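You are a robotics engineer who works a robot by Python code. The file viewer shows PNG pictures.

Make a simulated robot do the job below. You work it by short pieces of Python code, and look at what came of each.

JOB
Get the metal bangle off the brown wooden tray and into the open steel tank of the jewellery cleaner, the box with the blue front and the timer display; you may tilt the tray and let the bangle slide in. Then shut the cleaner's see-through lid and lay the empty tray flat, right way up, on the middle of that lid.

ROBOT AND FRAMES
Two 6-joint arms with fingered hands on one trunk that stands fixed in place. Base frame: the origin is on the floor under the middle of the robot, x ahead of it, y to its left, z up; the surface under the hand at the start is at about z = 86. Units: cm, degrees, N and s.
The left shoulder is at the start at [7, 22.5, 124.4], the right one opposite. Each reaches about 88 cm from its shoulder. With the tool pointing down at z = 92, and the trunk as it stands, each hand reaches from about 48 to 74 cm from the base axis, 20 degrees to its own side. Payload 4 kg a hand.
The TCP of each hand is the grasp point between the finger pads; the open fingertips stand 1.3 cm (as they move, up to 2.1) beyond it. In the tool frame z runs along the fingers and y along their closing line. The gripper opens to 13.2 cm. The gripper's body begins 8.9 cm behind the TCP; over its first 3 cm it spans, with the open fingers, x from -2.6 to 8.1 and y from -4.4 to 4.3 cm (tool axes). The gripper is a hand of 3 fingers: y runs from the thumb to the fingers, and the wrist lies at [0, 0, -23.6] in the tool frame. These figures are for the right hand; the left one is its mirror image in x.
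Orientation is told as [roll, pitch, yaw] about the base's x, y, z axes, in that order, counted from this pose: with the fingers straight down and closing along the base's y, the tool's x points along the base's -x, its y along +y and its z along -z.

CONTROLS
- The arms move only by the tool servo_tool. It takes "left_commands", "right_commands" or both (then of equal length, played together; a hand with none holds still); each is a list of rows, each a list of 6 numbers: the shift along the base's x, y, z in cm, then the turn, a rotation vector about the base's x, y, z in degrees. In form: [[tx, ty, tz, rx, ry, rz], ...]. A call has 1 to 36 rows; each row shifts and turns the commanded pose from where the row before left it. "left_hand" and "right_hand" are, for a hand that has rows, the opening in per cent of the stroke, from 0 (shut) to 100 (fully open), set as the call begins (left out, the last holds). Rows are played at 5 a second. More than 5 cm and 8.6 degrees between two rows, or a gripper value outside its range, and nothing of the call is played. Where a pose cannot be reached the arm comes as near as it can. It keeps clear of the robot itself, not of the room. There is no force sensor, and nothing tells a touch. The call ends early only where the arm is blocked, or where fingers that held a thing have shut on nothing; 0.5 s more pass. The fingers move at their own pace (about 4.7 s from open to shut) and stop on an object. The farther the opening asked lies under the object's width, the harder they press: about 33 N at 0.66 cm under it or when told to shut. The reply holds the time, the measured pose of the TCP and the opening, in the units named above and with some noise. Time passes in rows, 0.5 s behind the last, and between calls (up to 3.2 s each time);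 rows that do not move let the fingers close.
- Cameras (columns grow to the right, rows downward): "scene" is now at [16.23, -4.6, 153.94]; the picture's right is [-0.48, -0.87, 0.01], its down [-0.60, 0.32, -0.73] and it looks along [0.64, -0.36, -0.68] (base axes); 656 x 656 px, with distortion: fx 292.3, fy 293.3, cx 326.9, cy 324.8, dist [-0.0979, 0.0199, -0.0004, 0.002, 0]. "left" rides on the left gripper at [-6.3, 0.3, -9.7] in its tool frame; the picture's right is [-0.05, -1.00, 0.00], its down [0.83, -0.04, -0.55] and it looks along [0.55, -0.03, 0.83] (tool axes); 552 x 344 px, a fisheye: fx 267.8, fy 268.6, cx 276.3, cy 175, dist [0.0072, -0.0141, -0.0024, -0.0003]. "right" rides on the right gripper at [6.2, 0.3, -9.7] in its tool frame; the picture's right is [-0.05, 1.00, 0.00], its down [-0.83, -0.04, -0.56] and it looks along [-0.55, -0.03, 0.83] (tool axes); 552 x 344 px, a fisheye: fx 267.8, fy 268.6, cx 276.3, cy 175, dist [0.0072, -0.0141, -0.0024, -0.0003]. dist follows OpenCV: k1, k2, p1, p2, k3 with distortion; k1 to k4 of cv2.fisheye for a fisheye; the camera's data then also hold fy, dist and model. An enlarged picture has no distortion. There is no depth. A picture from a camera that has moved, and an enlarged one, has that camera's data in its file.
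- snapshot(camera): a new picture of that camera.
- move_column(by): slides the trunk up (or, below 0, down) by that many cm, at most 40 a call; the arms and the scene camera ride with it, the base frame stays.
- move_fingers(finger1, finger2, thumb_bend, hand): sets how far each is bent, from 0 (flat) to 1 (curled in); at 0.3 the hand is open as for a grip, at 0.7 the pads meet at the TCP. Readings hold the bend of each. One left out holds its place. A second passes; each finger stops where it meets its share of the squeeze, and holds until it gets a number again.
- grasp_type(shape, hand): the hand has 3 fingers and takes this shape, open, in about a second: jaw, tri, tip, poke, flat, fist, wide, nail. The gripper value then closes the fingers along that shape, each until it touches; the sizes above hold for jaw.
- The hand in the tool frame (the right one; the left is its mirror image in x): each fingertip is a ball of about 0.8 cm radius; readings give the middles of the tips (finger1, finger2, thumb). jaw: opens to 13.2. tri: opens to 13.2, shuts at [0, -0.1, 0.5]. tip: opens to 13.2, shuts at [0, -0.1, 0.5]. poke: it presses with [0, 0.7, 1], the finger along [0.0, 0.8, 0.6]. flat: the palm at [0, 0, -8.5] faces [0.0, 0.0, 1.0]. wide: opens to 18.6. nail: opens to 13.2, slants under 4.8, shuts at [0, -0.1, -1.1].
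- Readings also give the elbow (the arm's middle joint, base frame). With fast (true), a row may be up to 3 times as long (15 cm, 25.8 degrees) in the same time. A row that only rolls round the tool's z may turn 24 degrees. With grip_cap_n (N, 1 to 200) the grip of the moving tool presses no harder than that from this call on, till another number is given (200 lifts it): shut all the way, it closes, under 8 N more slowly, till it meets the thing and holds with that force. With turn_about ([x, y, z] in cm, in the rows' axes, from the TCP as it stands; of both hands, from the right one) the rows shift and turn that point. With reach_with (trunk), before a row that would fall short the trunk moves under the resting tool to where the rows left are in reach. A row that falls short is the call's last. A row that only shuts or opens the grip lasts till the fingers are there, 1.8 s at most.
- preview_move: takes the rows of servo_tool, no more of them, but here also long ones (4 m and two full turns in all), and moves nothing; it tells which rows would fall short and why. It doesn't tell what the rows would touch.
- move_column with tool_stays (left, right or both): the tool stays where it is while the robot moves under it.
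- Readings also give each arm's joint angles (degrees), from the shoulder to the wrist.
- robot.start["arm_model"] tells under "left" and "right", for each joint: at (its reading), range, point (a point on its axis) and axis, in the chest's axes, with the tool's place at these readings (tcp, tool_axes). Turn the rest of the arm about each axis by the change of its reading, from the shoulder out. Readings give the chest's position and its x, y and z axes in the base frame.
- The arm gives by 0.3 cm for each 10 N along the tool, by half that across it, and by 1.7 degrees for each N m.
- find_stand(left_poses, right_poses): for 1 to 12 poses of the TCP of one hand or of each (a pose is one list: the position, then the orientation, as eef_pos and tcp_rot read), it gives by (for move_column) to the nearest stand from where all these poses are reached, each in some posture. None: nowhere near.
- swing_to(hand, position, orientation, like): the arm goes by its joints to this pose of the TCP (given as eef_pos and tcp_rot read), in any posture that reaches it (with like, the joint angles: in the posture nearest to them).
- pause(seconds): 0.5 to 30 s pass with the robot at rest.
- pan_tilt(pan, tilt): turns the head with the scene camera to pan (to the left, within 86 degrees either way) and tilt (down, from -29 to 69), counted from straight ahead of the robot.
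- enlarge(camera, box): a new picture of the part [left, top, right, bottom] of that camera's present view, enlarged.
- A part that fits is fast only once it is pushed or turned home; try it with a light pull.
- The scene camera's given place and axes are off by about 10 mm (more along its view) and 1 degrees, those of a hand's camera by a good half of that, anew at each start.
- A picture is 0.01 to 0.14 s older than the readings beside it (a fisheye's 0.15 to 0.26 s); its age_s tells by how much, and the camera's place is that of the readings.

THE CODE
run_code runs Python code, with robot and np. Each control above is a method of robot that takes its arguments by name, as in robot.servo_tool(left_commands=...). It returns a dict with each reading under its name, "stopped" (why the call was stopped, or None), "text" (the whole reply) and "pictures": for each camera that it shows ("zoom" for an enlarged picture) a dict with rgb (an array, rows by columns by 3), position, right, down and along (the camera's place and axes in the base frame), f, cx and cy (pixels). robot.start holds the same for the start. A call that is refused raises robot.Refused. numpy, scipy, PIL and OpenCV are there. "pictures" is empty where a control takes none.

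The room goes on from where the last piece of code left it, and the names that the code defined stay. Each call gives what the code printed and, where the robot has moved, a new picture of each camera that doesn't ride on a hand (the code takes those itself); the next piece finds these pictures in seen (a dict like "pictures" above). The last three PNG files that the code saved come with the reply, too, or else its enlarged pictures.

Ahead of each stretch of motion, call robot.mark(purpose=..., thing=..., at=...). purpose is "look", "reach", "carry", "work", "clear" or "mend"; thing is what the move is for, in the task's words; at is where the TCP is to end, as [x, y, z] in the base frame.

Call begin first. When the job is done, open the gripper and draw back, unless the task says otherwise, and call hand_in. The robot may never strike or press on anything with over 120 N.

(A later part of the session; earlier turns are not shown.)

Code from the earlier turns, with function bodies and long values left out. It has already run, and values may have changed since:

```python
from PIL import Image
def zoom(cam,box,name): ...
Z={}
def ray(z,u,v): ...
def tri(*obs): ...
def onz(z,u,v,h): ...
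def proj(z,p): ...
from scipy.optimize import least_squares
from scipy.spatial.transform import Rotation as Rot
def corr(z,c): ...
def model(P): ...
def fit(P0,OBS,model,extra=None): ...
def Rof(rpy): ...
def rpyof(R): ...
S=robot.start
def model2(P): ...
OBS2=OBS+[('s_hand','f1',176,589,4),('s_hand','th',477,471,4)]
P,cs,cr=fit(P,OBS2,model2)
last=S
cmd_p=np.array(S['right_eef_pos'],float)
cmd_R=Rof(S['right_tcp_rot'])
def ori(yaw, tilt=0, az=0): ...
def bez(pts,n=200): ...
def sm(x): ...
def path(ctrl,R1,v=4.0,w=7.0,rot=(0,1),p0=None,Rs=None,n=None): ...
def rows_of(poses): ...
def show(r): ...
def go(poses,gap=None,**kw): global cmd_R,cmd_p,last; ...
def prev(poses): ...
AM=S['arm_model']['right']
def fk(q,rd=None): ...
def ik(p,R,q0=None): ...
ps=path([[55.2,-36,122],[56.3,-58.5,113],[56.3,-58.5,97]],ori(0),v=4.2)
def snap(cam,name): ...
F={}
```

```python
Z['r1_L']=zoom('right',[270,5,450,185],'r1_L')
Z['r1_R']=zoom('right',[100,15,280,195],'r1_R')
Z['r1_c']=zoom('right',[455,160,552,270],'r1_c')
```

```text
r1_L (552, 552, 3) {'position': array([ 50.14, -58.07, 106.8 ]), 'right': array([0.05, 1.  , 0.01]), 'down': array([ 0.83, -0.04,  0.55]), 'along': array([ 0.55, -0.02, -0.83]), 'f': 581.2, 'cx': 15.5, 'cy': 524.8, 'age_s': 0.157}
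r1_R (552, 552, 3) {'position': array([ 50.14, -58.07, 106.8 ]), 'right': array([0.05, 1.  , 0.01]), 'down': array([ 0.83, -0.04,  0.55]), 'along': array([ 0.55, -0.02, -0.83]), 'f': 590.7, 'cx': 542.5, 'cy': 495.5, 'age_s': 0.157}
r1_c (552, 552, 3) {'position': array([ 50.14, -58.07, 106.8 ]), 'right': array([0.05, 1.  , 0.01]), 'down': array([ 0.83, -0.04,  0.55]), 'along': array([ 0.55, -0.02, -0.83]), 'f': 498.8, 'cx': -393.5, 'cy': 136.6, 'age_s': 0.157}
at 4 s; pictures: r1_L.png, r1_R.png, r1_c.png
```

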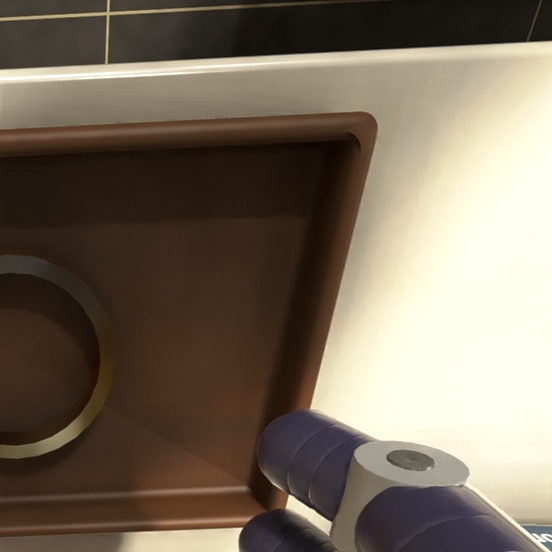

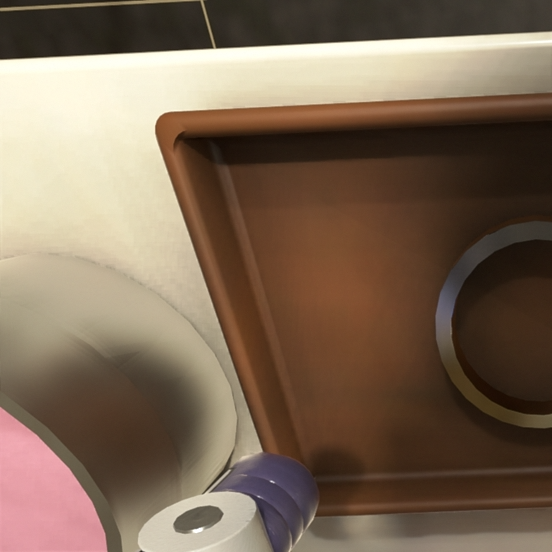

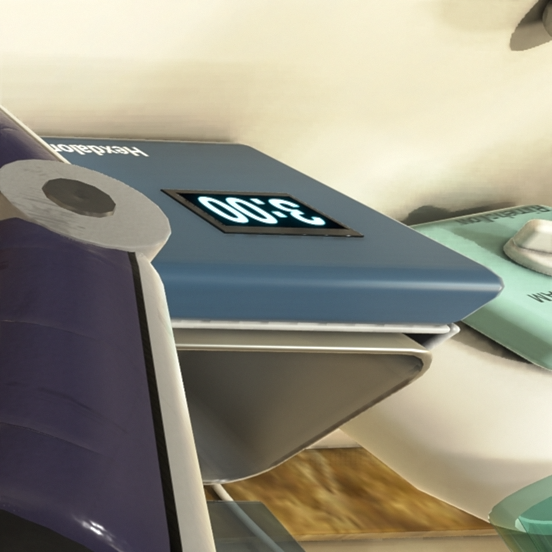

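```python
r1=last
p1=np.array(r1['right_eef_pos']);R1=Rof(r1['right_tcp_rot'])
tips1=[p1+R1@np.array(t) for t in r1['right_fingertips']]
for t in tips1: print(t,proj(Z['r1_b'],t),proj(corr(Z['r1_b'],cr),t),proj(corr(Z['r1_L'],cr),t),proj(corr(Z['r1_R'],cr),t),proj(corr(Z['s1'],cs),t))
P.update(bx=56.3,by=-58.5,bz=87.8)
def model3(P):
    M=model2(P);M['bc']=np.array([P['bx'],P['by'],P['bz']]);M['f1_1']=tips1[0];M['th_1']=tips1[2];return M
OBS3=OBS2+[('r1_L','tnL',365,124,3),('r1_R','tnR',167,122,3),('r1_c','dTL',364,237,2),('r1_c','dTR',222,233,2),('r1_c','dBL',286,194,2),('r1_c','dBR',161,189,2),('r1_c','bfL',458,328,3),('r1_c','lbL',262,502,3),('s1','f1_1',272,352,4),('s1','th_1',411,267,4)]
ring={'r1_b':[(176,278),(277,174),(378,275),(278,376),(206,205),(207,348),(348,345)],'s_tray':[(234,290),(376,308),(295,249),(318,350),(252,324),(356,272)],'r_tray':[(294,320),(386,355),(322,295),(360,381)]}
P['br']=3.45
def extra(P,cs,cr):
    o=[]
    for k,v in ring.items():
        c=corr(Z[k],cs if k[0]=='s' else cr)
        for a in v: o.append((np.linalg.norm(onz(c,*a,P['bz'])[:2]-[P['bx'],P['by']])-P['br'])/(0.05 if k=='r1_b' else 0.1))
    return o
P,cs,cr=fit(P,OBS3,model3,extra)
C={k:corr(Z[k],cs if k[0]=='s' else cr) for k in Z}
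print('floor far-right corner',tri((C['s_tray'],358,186),(C['r_tray'],279,404)))
for h in (86.4,86.6,86.8,87.0):
    print(h,'ring inner bottom far',np.linalg.norm(onz(C['s_tray'],290,273,h)[:2]-[P['bx'],P['by']]),np.linalg.norm(onz(C['r1_b'],278,349,h)[:2]-[P['bx'],P['by']]),'outer bottom near',np.linalg.norm(onz(C['s_tray'],312,366,h)[:2]-[P['bx'],P['by']]))
print('inner top',[np.linalg.norm(onz(C['r1_b'],*a,P['bz'])[:2]-[P['bx'],P['by']]) for a in [(278,362),(192,278),(277,193)]])
print('near wall',onz(C['r1_b'],276,50,P['tz']-.3),onz(C['r1_b'],276,77,P['tz']-.3),'edge',onz(C['r1_L'],100,63,85.7))
```

```text
[ 55.16 -52.74  96.48] [561.08 352.41] [572.73 355.89] [312.05 438.46] [843.9  407.75] [274.59 354.34]
[ 57.66 -52.75  96.52] [535.95 457.94] [545.36 461.91] [284.35 545.76] [815.75 516.8 ] [243.87 325.54]
[ 56.4  -64.07  96.48] [  9.32 431.37] [ 13.38 433.07] [-254.02  516.57] [268.58 487.14] [413.22 270.94]
cost 22.696980717427117 cs [-0.57  0.18 -1.03  0.05  0.56  0.93] cr [-0.37 -0.01 -0.05  0.34  0.73 -0.1 ]
{'cx': (72.8, 0.24), 'cy': (-36.42, 0.2), 'cyaw': (-5.44, 0.26), 'D': (11.73, 0.12), 'W': (18.48, 0.1), 'H': (95.48, 0.23), 'ub': (5.75, 0.1), 'zb': (96.78, 0.24), 'ut': (6.52, 0.35), 'zt': (108.55, 0.35), 'Wl': (18.49, 0.1), 'Wt': (4.32, 0.06), 'u1': (6.58, 0.17), 'z1': (108.22, 0.26), 'u2': (6.91, 0.17), 'z2': (110.45, 0.26), 'uf': (-8.49, 0.07), 'dv0': (5.75, 0.06), 'dv1': (0.13, 0.06), 'dz0': (93.42, 0.22), 'dz1': (90.84, 0.22), 'tx': (56.18, 0.22), 'ty': (-58.47, 0.2), 'tyaw': (-0.19, 0.27), 'tD': (12.35, 0.1), 'tW': (19.33, 0.11), 'tz': (88.23, 0.24), 'wall': (99.68, 0.6), 'sz0': (97.94, 0.45), 'sz1': (106.48, 0.38), 's1y': (-10.14, 0.27), 's2y': (-38.13, 0.29), 'sw': (8.3, 0.13), 'hs': (86.07, 0.25), 'ex': (47.0, 50.0), 'fW': (18.2, 0.3), 'ufb':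 (-7.99, 0.22), 'bx': (56.24, 0.22), 'by': (-58.48, 0.2), 'bz': (87.75, 0.24), 'br': (3.4, 0.02)}
[('r_tray', 'tnL', array([-2.3,  0.6]))]
floor far-right corner (array([ 61.48, -67.32,  86.92]), [0.08, 0.08])
86.4 ring inner bottom far 2.9728722284820415 2.9538058269550413 outer bottom near 3.2717012745232874
86.6 ring inner bottom far 2.7766577093362326 2.8647441992577716 outer bottom near 3.447794494633386
86.8 ring inner bottom far 2.582346877253422 2.7756829805313217 outer bottom near 3.6254275759258623
87.0 ring inner bottom far 2.390404017276629 2.686622211447707 outer bottom near 3.8043848284440624
inner top [np.float64(2.862753156605042), np.float64(2.8483436294399187), np.float64(2.867781481926683)]
near wall [ 49.72 -58.23  87.93] [ 50.34 -58.26  87.93] edge [ 48.22 -55.61  85.7 ]
at 4 s; pictures: none, as the robot has not moved
```

```python
robot.mark(purpose='reach',thing='metal bangle',at=[56.2,-58.5,88.0])
r=go(path([[56.2,-58.5,88.02]],ori(0),v=2.2),gap=8.5)
Z['r2']=zoom('right',[110,50,440,330],'r2')
Z['s2']=zoom('scene',[365,300,465,400],'s2')
```

```text
t 6.0 stopped None
  right_eef_pos [56.18, -58.44, 88.05]
  right_tcp_rot [0.5, 0.2, 0.1]
  right_finger_gap 8.44
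  right_bend [0.44, 0.44, 0.45]
  right_fingertips [[1.17, 4.93, 0.49], [-1.25, 5.05, 0.51], [-0.04, -5.11, 0.38]]
  right_joint angles [108.1, 41.2, 0.0, 50.5, -13.6, -53.6, -121.8]
  right_elbow [31.29, -43.66, 129.13]
  chest position [2.47, 0.14, 124.32]
  cmd [ 56.2  -58.5   88.02] [0. 0. 0.]
r2 (552, 552, 3) {'position': array([ 49.86, -58.13,  97.81]), 'right': array([0.05, 1.  , 0.01]), 'down': array([ 0.83, -0.05,  0.55]), 'along': array([ 0.55, -0.02, -0.83]), 'f': 334.3, 'cx': 278.9, 'cy': 244.7, 'age_s': 0.177}
s2 (656, 656, 3) {'position': array([ 16.24,  -4.61, 153.95]), 'right': array([-0.48, -0.87,  0.01]), 'down': array([-0.6 ,  0.32, -0.73]), 'along': array([ 0.64, -0.36, -0.68]), 'f': 1852.8, 'cx': -241.8, 'cy': 163.7, 'age_s': 0.045}
at 6 s; pictures: scene, r2.png, s2.png
```

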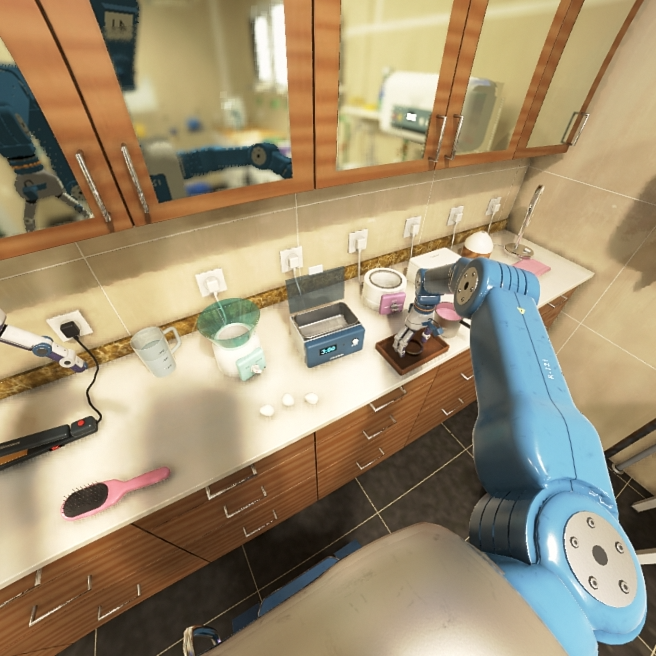

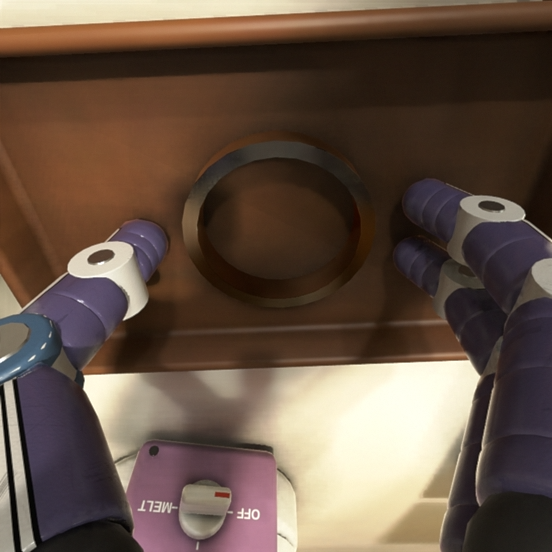

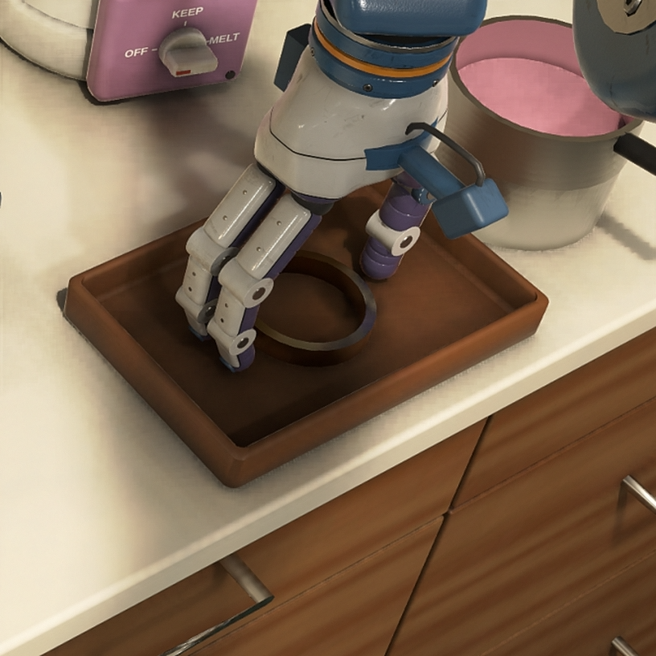

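```python
r2=last
ring['r2']=[(182,222),(277,141),(374,222),(280,307)]
def extra(P,cs,cr):
    o=[]
    for k,v in ring.items():
        c=corr(Z[k],cs if k[0]=='s' else cr)
        for a in v: o.append((np.linalg.norm(onz(c,*a,P['bz'])[:2]-[P['bx'],P['by']])-P['br'])/(0.06 if k in('r1_b','r2') else 0.1))
    return o
P,cs,cr=fit(P,OBS3,model3,extra)
C={k:corr(Z[k],cs if k[0]=='s' else cr) for k in Z}
p2=np.array(r2['right_eef_pos']);R2=Rof(r2['right_tcp_rot'])
for t in r2['right_fingertips']:
    t=p2+R2@np.array(t);print(t,proj(C['r2'],t),proj(C['s2'],t))
print([onz(C['r2'],*a,P['bz']) for a in ring['r2']])
print('near wall',onz(C['r2'],276,13,87.9),onz(C['r2'],276,43,87.9),'far outer',onz(C['r2'],276,368,88.15))
```

```text
cost 27.57068706173967 cs [-0.56  0.03 -1.06 -0.11  0.56  0.78] cr [-0.41  0.07 -0.06  0.6   0.82 -0.26]
{'cx': (72.71, 0.23), 'cy': (-36.38, 0.2), 'cyaw': (-5.28, 0.25), 'D': (11.7, 0.11), 'W': (18.48, 0.1), 'H': (95.44, 0.23), 'ub': (5.77, 0.1), 'zb': (96.7, 0.24), 'ut': (6.59, 0.35), 'zt': (108.47, 0.35), 'Wl': (18.49, 0.1), 'Wt': (4.32, 0.06), 'u1': (6.65, 0.16), 'z1': (108.14, 0.25), 'u2': (7.0, 0.17), 'z2': (110.36, 0.25), 'uf': (-8.48, 0.07), 'dv0': (5.75, 0.06), 'dv1': (0.13, 0.06), 'dz0': (93.39, 0.22), 'dz1': (90.82, 0.22), 'tx': (56.14, 0.22), 'ty': (-58.49, 0.2), 'tyaw': (0.0, 0.26), 'tD': (12.34, 0.1), 'tW': (19.36, 0.11), 'tz': (88.23, 0.24), 'wall': (99.49, 0.58), 'sz0': (97.84, 0.44), 'sz1': (106.37, 0.38), 's1y': (-10.04, 0.27), 's2y': (-37.97, 0.28), 'sw': (8.29, 0.13), 'hs': (86.06, 0.25), 'ex': (47.0, 50.0), 'fW': (18.2, 0.3), 'ufb': (-8.02, 0.22), 'bx': (56.22, 0.22), 'by': (-58.56, 0.19), 'bz': (87.66, 0.23), 'br': (3.42, 0.02)}
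[('r_tray', 'tnL', array([-2. ,  0.6]))]
[ 55.   -53.51  87.61] [427.29 200.93] [242.06 353.47]
[ 57.42 -53.38  87.58] [417.39 258.31] [207.03 322.16]
[ 56.23 -63.55  87.63] [142.92 243.58] [379.55 262.61]
[array([ 55.39, -61.95,  87.66]), array([ 52.74, -58.54,  87.66]), array([ 55.71, -55.25,  87.66]), array([ 59.57, -58.7 ,  87.66])]
near wall [ 49.55 -58.43  87.9 ] [ 50.19 -58.46  87.9 ] far outer [ 62.86 -59.01  88.15]
at 6 s; pictures: none, as the robot has not moved
```

```python
robot.mark(purpose='reach',thing='metal bangle',at=[56.2,-58.55,87.7])
q=np.array([56.22,-58.56,87.7])
r=go([(q,ori(0))]*6,gap=0,grip_cap_n=15)
Z['r3']=zoom('right',[110,50,440,330],'r3')
Z['s3']=zoom('scene',[365,300,465,400],'s3')
```

```text
t 7.7 stopped None
  right_eef_pos [56.14, -58.53, 88.06]
  right_tcp_rot [0.6, 0.3, 0.1]
  right_finger_gap 6.08
  right_bend [0.52, 0.53, 0.51]
  right_fingertips [[1.24, 3.89, 0.54], [-1.14, 3.65, 0.48], [-0.05, -4.0, 0.41]]
  right_joint angles [107.2, 41.1, 0.0, 49.6, -12.8, -54.0, -122.3]
  right_elbow [31.41, -43.63, 128.8]
  chest position [2.32, 0.02, 124.33]
  cmd [ 56.22 -58.56  87.7 ] [0. 0. 0.]
r3 (552, 552, 3) {'position': array([ 49.81, -58.07,  97.7 ]), 'right': array([0.05, 1.  , 0.01]), 'down': array([ 0.83, -0.05,  0.55]), 'along': array([ 0.55, -0.02, -0.83]), 'f': 334.3, 'cx': 278.9, 'cy': 244.7, 'age_s': 0.155}
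s3 (656, 656, 3) {'position': array([ 16.18,  -4.53, 153.96]), 'right': array([-0.48, -0.87,  0.01]), 'down': array([-0.6 ,  0.32, -0.73]), 'along': array([ 0.64, -0.36, -0.68]), 'f': 1852.8, 'cx': -241.8, 'cy': 163.7, 'age_s': 0.024}
at 8 s; pictures: scene, r3.png, s3.png
```

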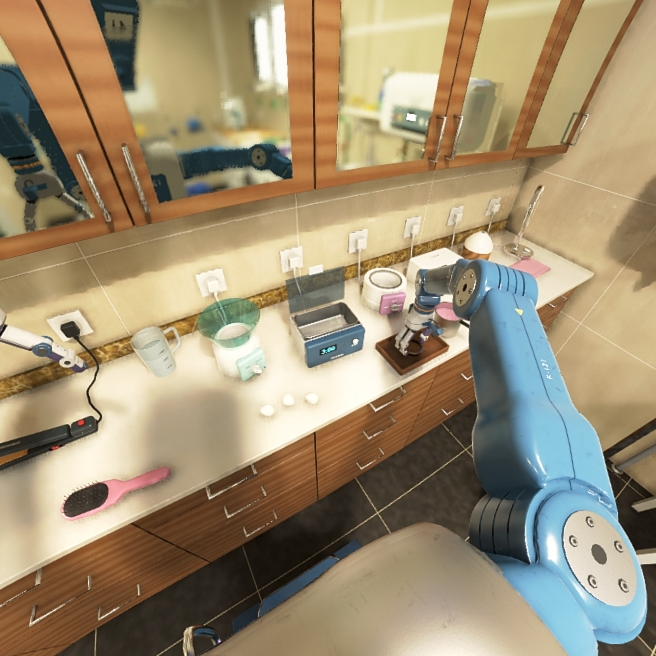

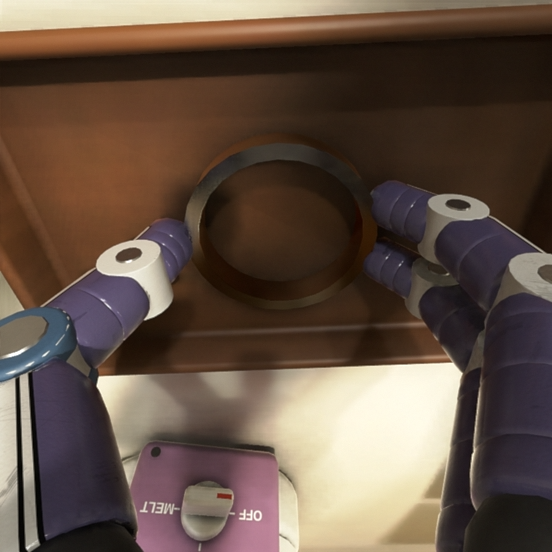

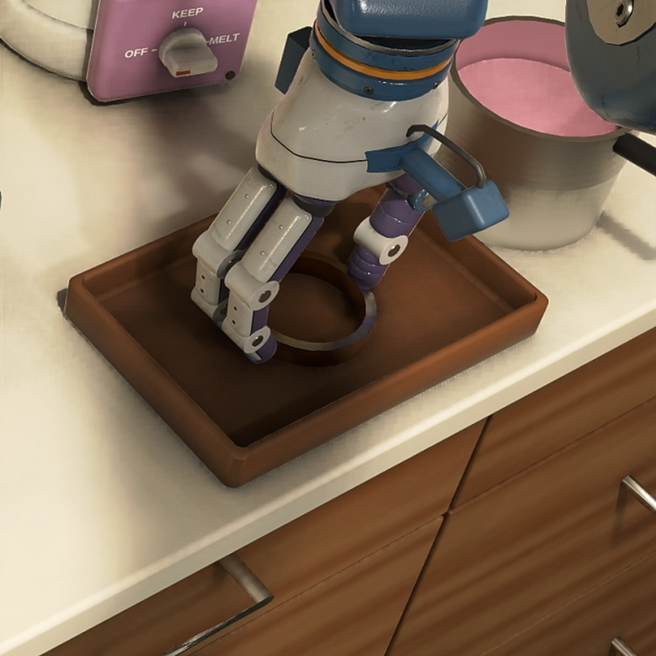

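```python
robot.mark(purpose='carry',thing='metal bangle',at=[72.4,-36.4,91.5])
r=go(path([[56.22,-58.56,91.5]],ori(0),v=1.3))
Z['r4']=zoom('right',[110,50,440,330],'r4')
Z['s4']=zoom('scene',[365,300,465,400],'s4')
```

```text
t 8.9 stopped None
  right_eef_pos [56.02, -58.39, 91.54]
  right_tcp_rot [0.5, 0.3, 0.1]
  right_finger_gap 6.01
  right_bend [0.52, 0.53, 0.51]
  right_fingertips [[1.17, 3.72, 0.53], [-1.14, 3.65, 0.48], [-0.05, -4.0, 0.41]]
  right_joint angles [114.4, 42.6, 0.0, 53.8, -18.7, -55.7, -119.3]
  right_elbow [29.78, -44.42, 131.73]
  chest position [2.37, -0.02, 124.31]
  cmd [ 56.22 -58.56  91.5 ] [0. 0. 0.]
r4 (552, 552, 3) {'position': array([ 49.89, -58.18, 101.13]), 'right': array([0.05, 1.  , 0.01]), 'down': array([ 0.83, -0.05,  0.55]), 'along': array([ 0.55, -0.02, -0.83]), 'f': 334.3, 'cx': 278.9, 'cy': 244.7, 'age_s': 0.156}
s4 (656, 656, 3) {'position': array([ 16.26,  -4.62, 153.94]), 'right': array([-0.48, -0.87,  0.01]), 'down': array([-0.6 ,  0.32, -0.73]), 'along': array([ 0.64, -0.36, -0.68]), 'f': 1852.8, 'cx': -241.8, 'cy': 163.7, 'age_s': 0.025}
at 9 s; pictures: scene, r4.png, s4.png
```

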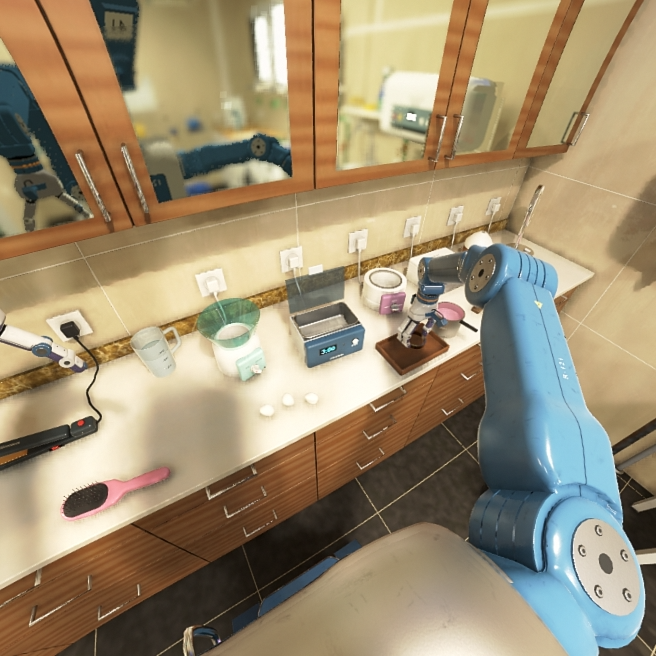

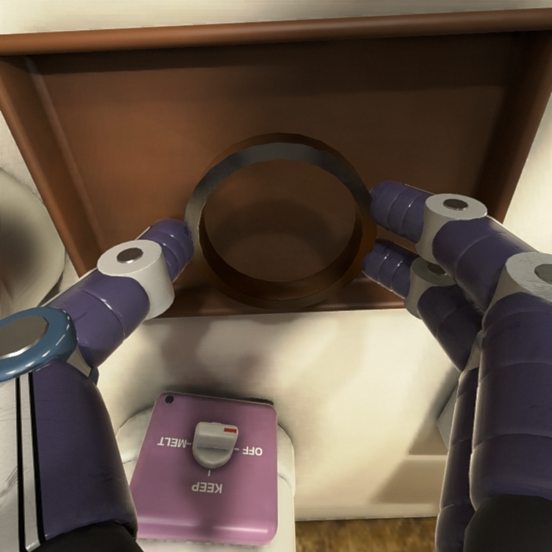

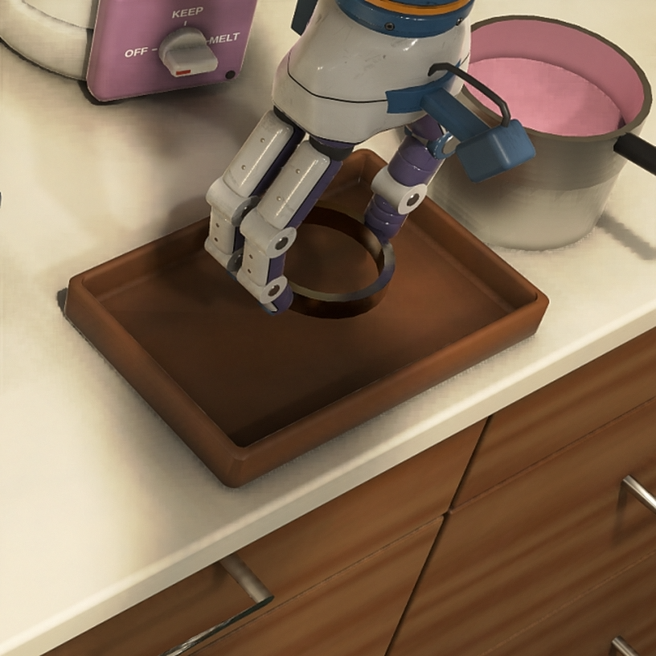

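```python
_fk=fk
Ry=Rot.from_euler('y',1.02,degrees=True).as_matrix()
def fk(q,rd=None):
    a,b,c=_fk(q,rd);return Ry@a,Ry@b,[Ry@x for x in c]
print(fk(last['right_joint angles'])[0],_fk(last['right_joint angles'])[0],last['right_eef_pos'])
Rt=ori(-5.3,11,-5.3)
print(ik(np.array([72.6,-36.4,91]),Rt),ik(np.array([72.0,-36.3,101]),Rt))
ps=path([[56.2,-58.5,106],[69.5,-37.5,111],[72.0,-36.3,101]],Rt,v=3.2)
for p,R in ps: print(p,end=' ')
t=robot.preview_move(right_commands=rows_of(ps+[(np.array([72.6,-36.4,90.]),Rt)]))['text'];print(t)
if t.startswith('every row'):
    r=go(ps)
    F['r5']=snap('right','r5')
    Z['r5']=zoom('right',[110,20,440,330],'r5z')
    Z['s5']=zoom('scene',[272,258,382,372],'s5')
```

```text
[ 55.89 -58.51  91.53] [ 54.25 -58.51  92.51] [56.02, -58.39, 91.54]
(array([104.83,  13.8 ,   0.  ,  46.06,  -2.29, -46.49, -97.01]), np.float64(9.735584981532803e-14)) (array([118.37,  14.47,   0.  ,  53.67,  -6.37, -52.17, -94.81]), np.float64(9.251555966634532e-15))
[ 56.22 -58.55  91.84] [ 56.26 -58.48  92.95] [ 56.5  -58.1   95.04] [ 57.13 -57.1   97.69] [ 58.11 -55.56 100.09] [ 59.33 -53.66 102.1 ] [ 60.73 -51.52 103.7 ] [ 62.26 -49.21 104.92] [ 63.88 -46.8  105.75] [ 65.57 -44.33 106.18] [ 67.31 -41.86 106.13] [ 69.07 -39.5  105.46] [ 70.64 -37.56 104.01] [ 71.56 -36.61 102.35] [ 71.91 -36.35 101.33] [ 72.  -36.3 101. ] every row is in reach
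right fingertips at the last pose, as now bent (base frame): [[71.7, -32.5, 89.3], [74.1, -32.7, 89.8], [72.2, -40.3, 89.6]]
t 12.4 stopped None
  right_eef_pos [71.88, -36.18, 101.02]
  right_tcp_rot [0.3, -10.8, -5.0]
  right_finger_gap 6.01
  right_bend [0.52, 0.53, 0.51]
  right_fingertips [[1.17, 3.72, 0.53], [-1.14, 3.65, 0.48], [-0.05, -4.0, 0.41]]
  right_joint angles [119.2, 14.8, 0.0, 55.1, -6.3, -51.7, -95.4]
  right_elbow [35.99, -30.81, 137.0]
  chest position [2.38, -0.01, 124.31]
  cmd [ 72.  -36.3 101. ] [  0.  -11.   -5.3]
r5z (552, 552, 3) {'position': array([ 63.89, -35.18, 109.45]), 'right': array([0.14, 0.99, 0.02]), 'down': array([ 0.7 , -0.11,  0.7 ]), 'along': array([ 0.7 , -0.08, -0.71]), 'f': 334.3, 'cx': 278.9, 'cy': 275.8, 'age_s': 0.177}
s5 (656, 656, 3) {'position': array([ 16.28,  -4.6 , 153.94]), 'right': array([-0.48, -0.87,  0.01]), 'down': array([-0.6 ,  0.32, -0.73]), 'along': array([ 0.64, -0.36, -0.68]), 'f': 1673.0, 'cx': 327.9, 'cy': 384.7, 'age_s': 0.046}
at 12 s; pictures: scene, r5.png, r5z.png, s5.png
```

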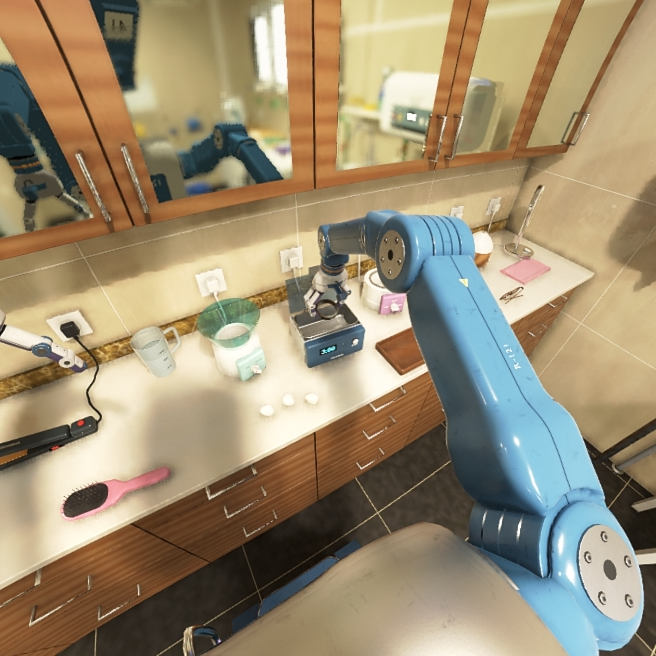

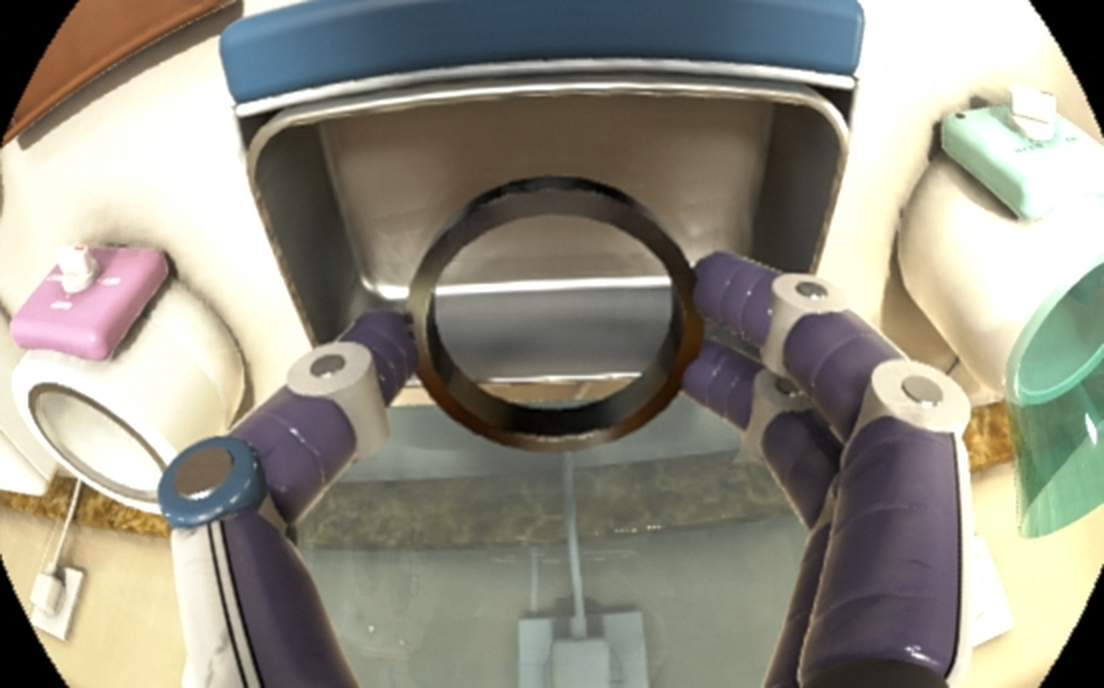

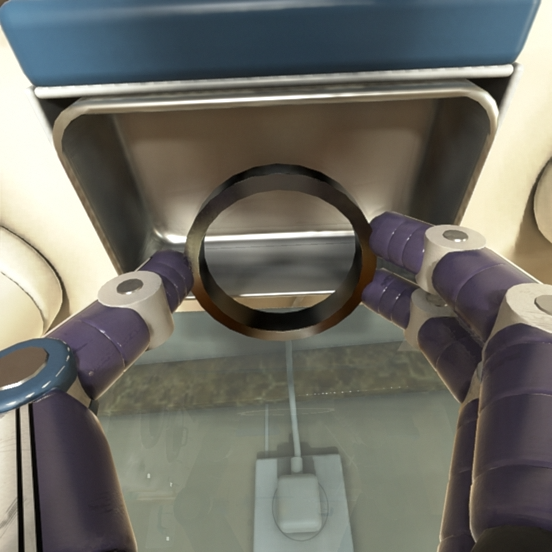

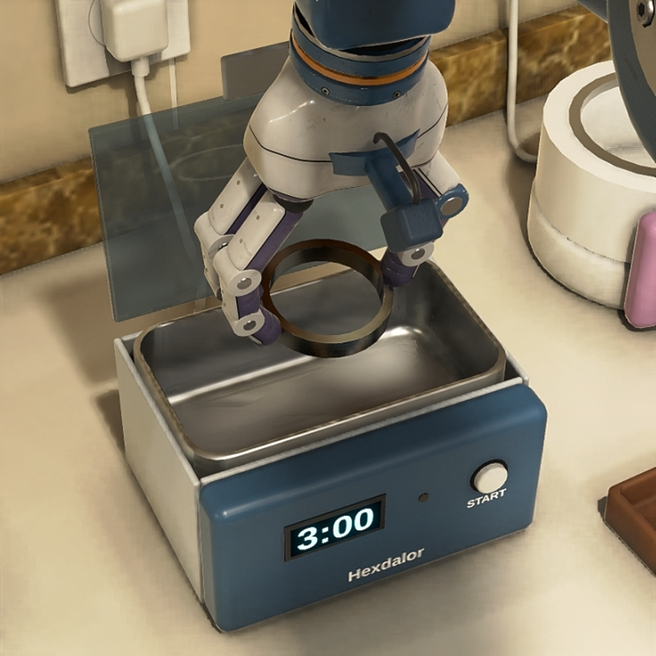

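```python
OBS4=OBS3+[('r5','bfL',513,70,2),('r5','bfR',36,93,2)]
P,cs,cr=fit(P,OBS4,model3,extra)
C={k:corr(Z[k],cs if k[0]=='s' else cr) for k in Z}
a=np.radians(P['cyaw']);U=np.array([np.cos(a),np.sin(a),0]);V=np.array([-np.sin(a),np.cos(a),0]);O=np.array([P['cx'],P['cy'],0])
def uv(p): return np.array([(p-O)@U,(p-O)@V,p[2]])
def W(u,v,z): return O+u*U+v*V+[0,0,z]
def line_uz(*obs):
    A=[];b=[]
    for k,x,y in obs:
        o,d=ray(C[k],x,y);o=uv(o)[[0,2]];d=np.array([d@U,d[2]]);d/=np.linalg.norm(d);n=np.array([-d[1],d[0]]);A.append(n);b.append(n@o)
    A=np.array(A);b=np.array(b);s=np.linalg.lstsq(A,b,rcond=None)[0];return s,A@s-b
def onu(k,x,y,u):
    o,d=ray(C[k],x,y);return uv(o+d*(u-(o-O)@U)/(d@U))
print('front rim',line_uz(('r5',280,94),('s_cl',340,413),('r_cl',310,166),('r1_c',300,343)))
print('back rim',line_uz(('r5',280,294),('s_cl',270,288),('r_cl',320,297)),[uv(onz(C[k],x,y,96.3)) for k,x,y in (('r5',280,294),('s_cl',270,288),('r_cl',320,297))])
print('lid bottom',line_uz(('r5',250,308),('s_cl',270,278),('r_cl',324,307.5),('r1_c',262,502)))
for u in (4.0,4.5,5.0): print(u,[onu(*o,u) for o in (('r5',280,236),('s_cl',290,362),('r_cl',340,252))])
print('ring in tool', [ (Rof(last['right_tcp_rot']).T@(tri((C['r5'],281,257),(C['s5'],326,291))[0]-last['right_eef_pos']))])
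Z['r5b']=zoom('right',[100,20,280,200],'r5b')
Z['r5c']=zoom('right',[270,20,450,200],'r5c')
```

```text
cost 54.542910463912726 cs [-0.65  0.21 -1.04  0.2   0.65  0.94] cr [-0.46  0.21 -0.21  0.45  0.73 -0.16]
{'cx': (72.99, 0.23), 'cy': (-36.52, 0.2), 'cyaw': (-5.3, 0.21), 'D': (11.55, 0.11), 'W': (18.36, 0.09), 'H': (95.59, 0.21), 'ub': (5.59, 0.1), 'zb': (96.98, 0.21), 'ut': (6.41, 0.34), 'zt': (108.72, 0.32), 'Wl': (18.49, 0.1), 'Wt': (4.33, 0.06), 'u1': (6.42, 0.15), 'z1': (108.42, 0.23), 'u2': (6.76, 0.16), 'z2': (110.65, 0.23), 'uf': (-8.64, 0.07), 'dv0': (5.78, 0.06), 'dv1': (0.16, 0.06), 'dz0': (93.62, 0.21), 'dz1': (91.05, 0.21), 'tx': (56.22, 0.21), 'ty': (-58.57, 0.2), 'tyaw': (-0.15, 0.23), 'tD': (12.34, 0.1), 'tW': (19.36, 0.11), 'tz': (88.46, 0.23), 'wall': (99.56, 0.58), 'sz0': (98.22, 0.41), 'sz1': (106.72, 0.35), 's1y': (-10.24, 0.26), 's2y': (-38.16, 0.27), 'sw': (8.28, 0.13), 'hs': (86.14, 0.25), 'ex': (47.0, 50.0), 'fW': (18.25, 0.3), 'ufb': (-8.09, 0.22), 'bx': (56.29, 0.21), 'by': (-58.63, 0.19), 'bz': (87.88, 0.22), 'br': (3.42, 0.02)}
[('r_tray', 'tnL', array([-2. ,  0.7])), ('r_cl', 'bfR', array([2.1, 1.4])), ('r1_c', 'bfL', array([-3.7,  0.8])), ('r5', 'bfL', array([ 2.5, -0.9])), ('r5', 'bfR', array([-3.4, -1.6]))]
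front rim (array([-5.45, 96.29]), array([ 0.  , -0.34,  0.14,  0.21]))
back rim (array([ 4.24, 97.41]), array([ 0.07, -0.06, -0.01])) [array([ 5.33, -0.08, 96.3 ]), array([ 5.59,  0.35, 96.3 ]), array([ 5.15, -0.53, 96.3 ])]
lid bottom (array([ 5.65, 96.95]), array([-0.06, -0.  ,  0.04,  0.02]))
4.0 [array([ 4.  ,  0.06, 92.43]), array([ 4.  , -0.1 , 91.99]), array([ 4.  ,  0.17, 92.15])]
4.5 [array([ 4.5 ,  0.06, 91.78]), array([ 4.5 , -0.31, 91.5 ]), array([ 4.5 , -0.02, 91.44])]
5.0 [array([ 5.  ,  0.06, 91.12]), array([ 5.  , -0.53, 91.01]), array([ 5.  , -0.21, 90.73])]
ring in tool [array([ 0.26, -0.12, -0.09])]
r5b (552, 552, 3) {'position': array([ 63.89, -35.18, 109.45]), 'right': array([0.14, 0.99, 0.02]), 'down': array([ 0.7 , -0.11,  0.7 ]), 'along': array([ 0.7 , -0.08, -0.71]), 'f': 597.6, 'cx': 542.4, 'cy': 480.9, 'age_s': 0.177}
r5c (552, 552, 3) {'position': array([ 63.89, -35.18, 109.45]), 'right': array([0.14, 0.99, 0.02]), 'down': array([ 0.7 , -0.11,  0.7 ]), 'along': array([ 0.7 , -0.08, -0.71]), 'f': 603.4, 'cx': 15.8, 'cy': 481.4, 'age_s': 0.177}
at 12 s; pictures: r5b.png, r5c.png
```

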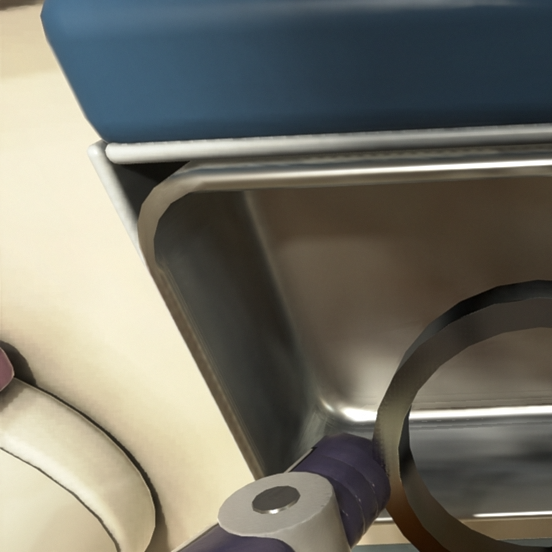

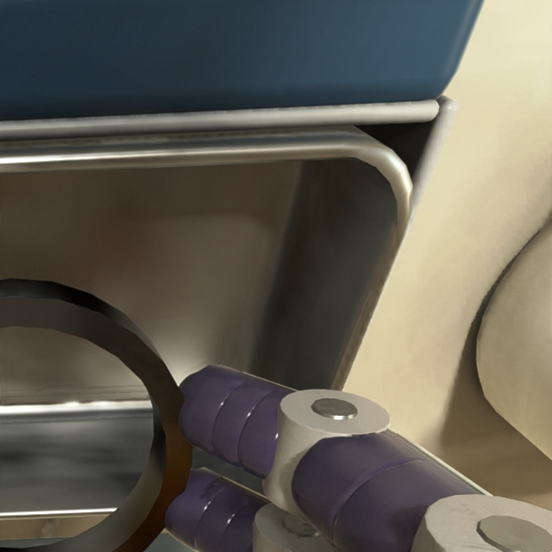

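```python
C={k:corr(Z[k],cs if k[0]=='s' else cr) for k in Z}
def onv(k,x,y,v):
    o,d=ray(C[k],x,y);return uv(o+d*(v-(o-O)@V)/(d@V))
print([onv('r5b',*a,v) for a in ((247,200),(318,390)) for v in (-7.8,-8.3)])
print([onv('r5c',*a,v) for a in ((298,170),(255,340)) for v in (7.8,8.3)])
Rt=ori(-5.3,8,-5.3)
ps=path([[72.9,-36.4,97],[73.1,-36.5,92.7]],Rt,v=1.8)
t=robot.preview_move(right_commands=rows_of(ps))['text'];print(t,ik(*ps[-1]))
if t.startswith('every row'):
    robot.mark(purpose='carry',thing='metal bangle',at=[73.1,-36.5,92.7])
    r=go(ps)
    Z['r6']=zoom('right',[110,20,440,330],'r6')
    Z['s6']=zoom('scene',[272,258,382,372],'s6')
```

```text
[array([-3.64, -7.8 , 92.57]), array([-3.29, -8.3 , 91.47]), array([ 2.76, -7.8 , 92.4 ]), array([ 3.52, -8.3 , 91.29])]
[array([-3.69,  7.8 , 92.54]), array([-3.33,  8.3 , 91.43]), array([ 1.34,  7.8 , 92.76]), array([ 2.02,  8.3 , 91.67])]
every row is in reach
right fingertips at the last pose, as now bent (base frame): [[72.2, -32.6, 92.0], [74.5, -32.8, 92.4], [72.6, -40.4, 92.3]] (array([101.97,  13.28,   0.  ,  36.48,  -1.68, -56.26, -97.09]), np.float64(1.6314460830954953e-11))
t 14.4 stopped None
  right_eef_pos [73.17, -36.26, 92.96]
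  right_tcp_rot [0.1, -7.5, -4.9]
  right_finger_gap 6.01
  right_bend [0.52, 0.53, 0.51]
  right_fingertips [[1.17, 3.72, 0.53], [-1.14, 3.65, 0.48], [-0.05, -4.0, 0.41]]
  right_joint angles [102.8, 13.3, 0.0, 37.5, -1.8, -56.3, -97.4]
  right_elbow [38.46, -29.99, 128.45]
  chest position [2.38, -0.02, 124.31]
  cmd [ 73.1 -36.5  92.7] [-0.  -8.  -5.3]
r6 (552, 552, 3) {'position': array([ 65.58, -35.27, 101.65]), 'right': array([0.14, 0.99, 0.01]), 'down': array([ 0.74, -0.11,  0.66]), 'along': array([ 0.65, -0.08, -0.75]), 'f': 334.3, 'cx': 278.9, 'cy': 275.8, 'age_s': 0.166}
s6 (656, 656, 3) {'position': array([ 16.27,  -4.62, 153.94]), 'right': array([-0.48, -0.87,  0.01]), 'down': array([-0.6 ,  0.32, -0.73]), 'along': array([ 0.64, -0.36, -0.68]), 'f': 1673.0, 'cx': 327.9, 'cy': 384.7, 'age_s': 0.035}
at 14 s; pictures: scene, r6.png, s6.png
```

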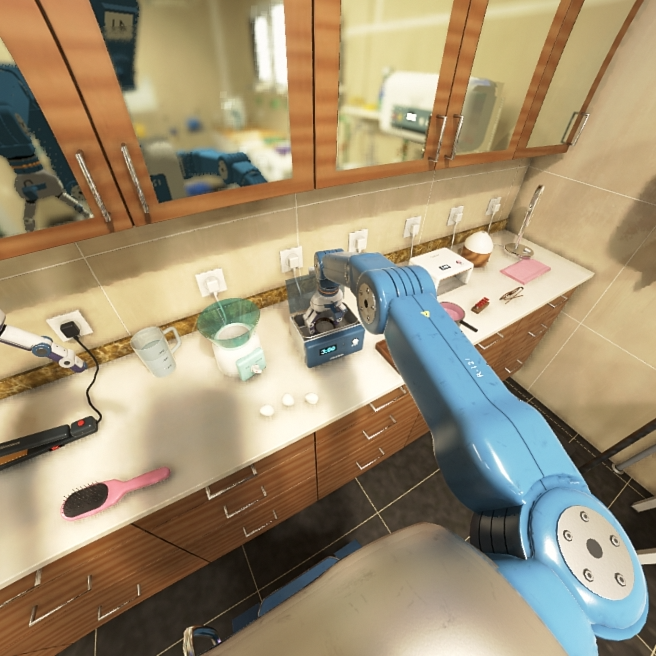

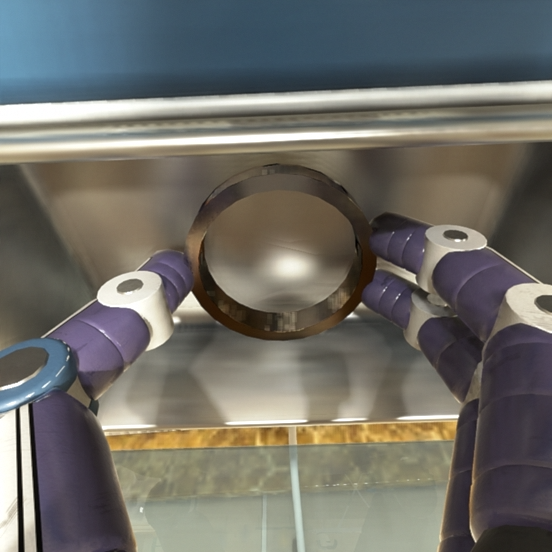

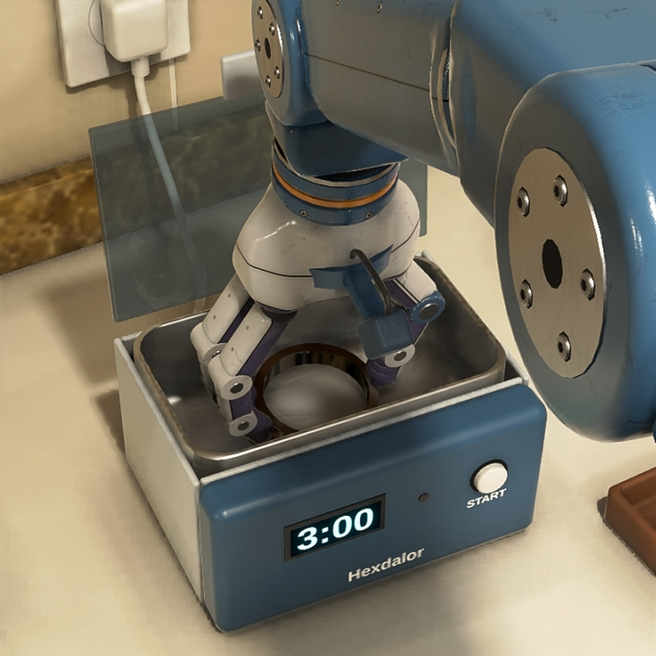

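```python
C={k:corr(Z[k],cs if k[0]=='s' else cr) for k in Z}
print('fillet',line_uz(('r5',280,236),('s_cl',290,362),('r_cl',340,252),('r6',280,316)))
for u in (4.3,4.6,4.9): print(u,[onu(*o,u) for o in (('r5',280,236),('s_cl',290,362),('r_cl',340,252),('r6',280,316))])
print('back rim',line_uz(('r5',280,294),('s_cl',270,288),('r_cl',320,297),('r6',280,425)))
print('front rim',line_uz(('r5',280,94),('s_cl',340,413),('r_cl',310,166),('r1_c',300,343),('r6',280,143)))
print('lid bottom',line_uz(('r5',250,308),('s_cl',270,278),('r_cl',324,307.5),('r1_c',262,502),('r6',280,445)))
r=robot.snapshot(camera='right');print(r.get('right_eef_pos'),r['text'][:300])
```

```text
fillet (array([ 5.36, 90.45]), array([-0.13, -0.15,  0.13,  0.15]))
4.3 [array([ 4.3 ,  0.06, 92.04]), array([ 4.3 , -0.23, 91.7 ]), array([ 4.3 ,  0.06, 91.72]), array([ 4.3 , -0.08, 91.2 ])]
4.6 [array([ 4.6 ,  0.06, 91.65]), array([ 4.6 , -0.36, 91.4 ]), array([ 4.6 , -0.06, 91.3 ]), array([ 4.6 , -0.08, 90.93])]
4.9 [array([ 4.9 ,  0.06, 91.25]), array([ 4.9 , -0.49, 91.11]), array([ 4.9 , -0.17, 90.87]), array([ 4.9 , -0.09, 90.66])]
back rim (array([ 5.77, 95.84]), array([-0.05, -0.23,  0.18,  0.1 ]))
front rim (array([-5.49, 96.33]), array([-0.03, -0.35,  0.12,  0.21,  0.05]))
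lid bottom (array([ 5.95, 96.64]), array([-0.09, -0.03,  0.08, -0.15,  0.2 ]))
None taken
at 14 s; pictures: none, as the robot has not moved
```

```python
robot.mark(purpose='carry',thing='metal bangle',at=[73.1,-36.5,92.3])
r=go([(np.array([73.1,-36.5,92.3]),Rt)])
HU,HZ=5.8,96.7
def lidpose(phi,th,rf,hf,s):
    p,t=np.radians(phi),np.radians(th)
    e=np.array([-np.cos(p),np.sin(p)]);n=np.array([np.sin(p),np.cos(p)]);ty=np.array([np.cos(t),np.sin(t)]);tz=np.array([np.sin(t),-np.cos(t)])
    f=np.array([HU,HZ])+rf*e+hf*n;c=f-ty*(s/2-.05)-tz*.5
    return W(c[0],0,c[1]),ori(-90+P['cyaw'],th,P['cyaw'])
q=None
for phi,th,rf,hf in [(95,30,17,2),(95,28,12.8,1.9),(80,28,12.6,1.4),(60,28,12.2,1),(40,28,11.8,1),(20,28,11.3,1),(0,28,11.3,1),(0,24,11.3,1)]:
    p,R=lidpose(phi,th,rf,hf,4.0);q,e=ik(p,R,q if q is not None else [110,14,0,40,0,-45,-7]);print(phi,p,q,round(e,2))
```

```text
t 15.0 stopped None
  right_eef_pos [72.87, -36.37, 92.71]
  right_tcp_rot [0.4, -7.2, -5.0]
  right_finger_gap 6.01
  right_bend [0.52, 0.53, 0.51]
  right_fingertips [[1.17, 3.72, 0.53], [-1.14, 3.65, 0.48], [-0.05, -4.0, 0.41]]
  right_joint angles [102.2, 13.4, 0.0, 36.5, -1.2, -57.2, -97.8]
  right_elbow [38.26, -30.31, 127.95]
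  chest position [2.37, -0.01, 124.31]
  cmd [ 73.1 -36.5  92.3] [-0.  -8.  -5.3]
95 [ 80.3  -37.2  112.92] [122.33  13.77   0.    44.21  -4.   -46.6   -6.45] 0.0
95 [ 79.81 -37.16 108.81] [119.43  13.91   0.    45.48  -3.62 -44.48  -6.66] 0.0
80 [ 76.01 -36.8  108.88] [129.14  15.67   0.    63.48  -8.76 -36.02  -3.69] 0.0
60 [ 71.61 -36.39 107.29] [136.2   18.24   0.    79.36 -16.95 -27.38   2.27] 0.0
40 [ 68.46 -36.1  104.58] [138.49  20.56   0.    89.06 -26.77 -20.56  10.39] 0.0
20 [ 66.59 -35.93 101.03] [136.91  22.04   0.    94.05 -37.7  -14.78  20.26] 0.0
0 [ 65.57 -35.83  97.23] [133.05  22.58   0.    95.83 -50.78  -9.94  32.97] 0.0
0 [ 65.54 -35.83  97.36] [132.37  21.45   0.    92.28 -32.5  -15.6   15.73] 0.0
at 15 s; pictures: scene
```

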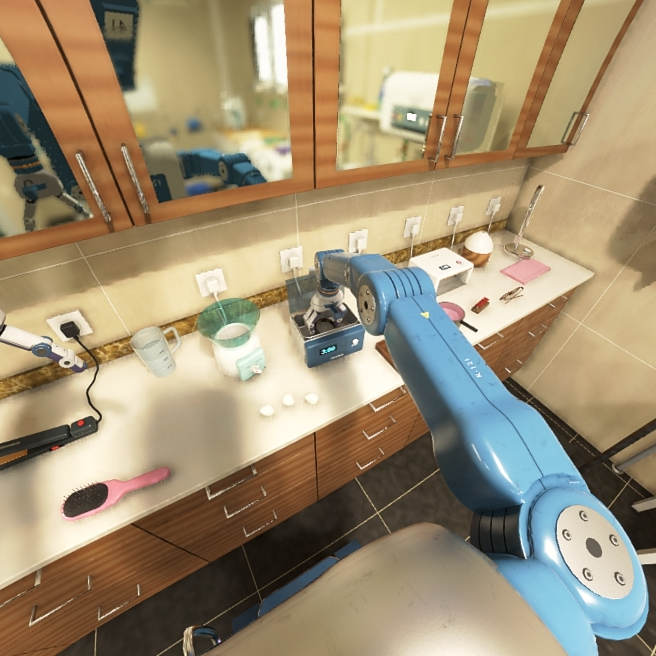

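```python
def handpts(gap):
    s=gap/2+.8;out=[]
    for x,sg in ((1.2,1),(-1.2,1),(0,-1)):
        pl=np.array([[x,sg*s,.5,.85],[x,sg*(s+.3),-2.2,1.15],[x,sg*max(s+.6,4),-5.5,1.3],[x,sg*2.8,-9.5,1.3]])
        for a,b in zip(pl[:-1],pl[1:]):
            for t in np.linspace(0,1,5): out.append(a+(b-a)*t)
    out+=[[0,0,-12,4.6],[6.5,0,-10.5,2.4],[-4,0,-14,2.2]]
    return np.array(out)
def lidclear(p,R,gap,phi=95):
    h=handpts(gap);q=np.array([uv(p+R@x[:3]) for x in h]);ph=np.radians(phi)
    e=np.array([-np.cos(ph),0,np.sin(ph)]);n=np.array([np.sin(ph),0,np.cos(ph)]);q=q-[HU,0,HZ]
    r,hh,v=q@e,q@n,q[:,1]
    d=lambda r0,r1,w:np.sqrt(np.maximum(0,np.maximum(r0-r,r-r1))**2+np.maximum(0,abs(v)-w)**2+np.maximum(0,abs(hh)-.2)**2)-h[:,3]
    return min(d(0,11.8,9.3).min(),d(11.4,13.8,2.2).min())
ph,Rh=lidpose(95,30,17.8,2,4.0)
ps=path([[72.3,-36.4,104],[67.5,-36,119],ph],Rh,v=3.5,w=7.5,rot=(0.2,1.0))
for p,R in ps: print(p,rpyof(R),round(lidclear(p,R,8.2),2))
print(len(ps),robot.preview_move(right_commands=rows_of(ps))['text'])
```

```text
[ 73.08 -36.5   92.64] [-0.  -8.  -5.3] 2.19
[ 73.   -36.49  93.57] [-0.  -8.  -5.3] 2.35
[ 72.82 -36.47  95.38] [-0.  -8.  -5.3] 2.69
[ 72.5  -36.44  98.08] [-0.  -8.  -5.3] 3.47
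[ 72.11 -36.4  101.12] [ 1.29 -8.69 -9.13] 4.41
[ 71.87 -36.38 103.23] [  3.69  -9.7  -15.97] 4.33
[ 71.71 -36.37 104.87] [  6.28 -10.44 -23.08] 4.13
[ 71.61 -36.36 106.31] [  8.97 -10.86 -30.28] 3.9
[ 71.57 -36.36 107.63] [ 11.69 -10.94 -37.52] 3.66
[ 71.58 -36.36 108.9 ] [ 14.41 -10.69 -44.75] 3.5
[ 71.68 -36.37 110.14] [ 17.07 -10.1  -51.96] 3.17
[ 71.9  -36.39 111.37] [ 19.63  -9.19 -59.11] 3.28
[ 72.3  -36.44 112.59] [ 22.05  -7.97 -66.19] 3.8
[ 73.04 -36.51 113.71] [ 24.28  -6.47 -73.19] 4.48
[ 74.25 -36.63 114.53] [ 26.31  -4.72 -80.08] 5.02
[ 75.89 -36.78 114.81] [ 28.05  -2.82 -86.66] 5.31
[ 77.64 -36.95 114.6 ] [ 29.26  -1.17 -91.83] 5.44
[ 79.19 -37.1  114.16] [ 29.86  -0.24 -94.6 ] 3.8
[ 80.05 -37.18 113.84] [ 29.99  -0.02 -95.25] 2.89
[ 80.36 -37.21 113.72] [ 30.    0.  -95.3] 2.56
20 every row is in reach
right fingertips at the last pose, as now bent (base frame): [[83.6, -36.1, 115.5], [83.4, -38.5, 115.6], [76.8, -36.7, 111.8]]
at 15 s; pictures: scene
```

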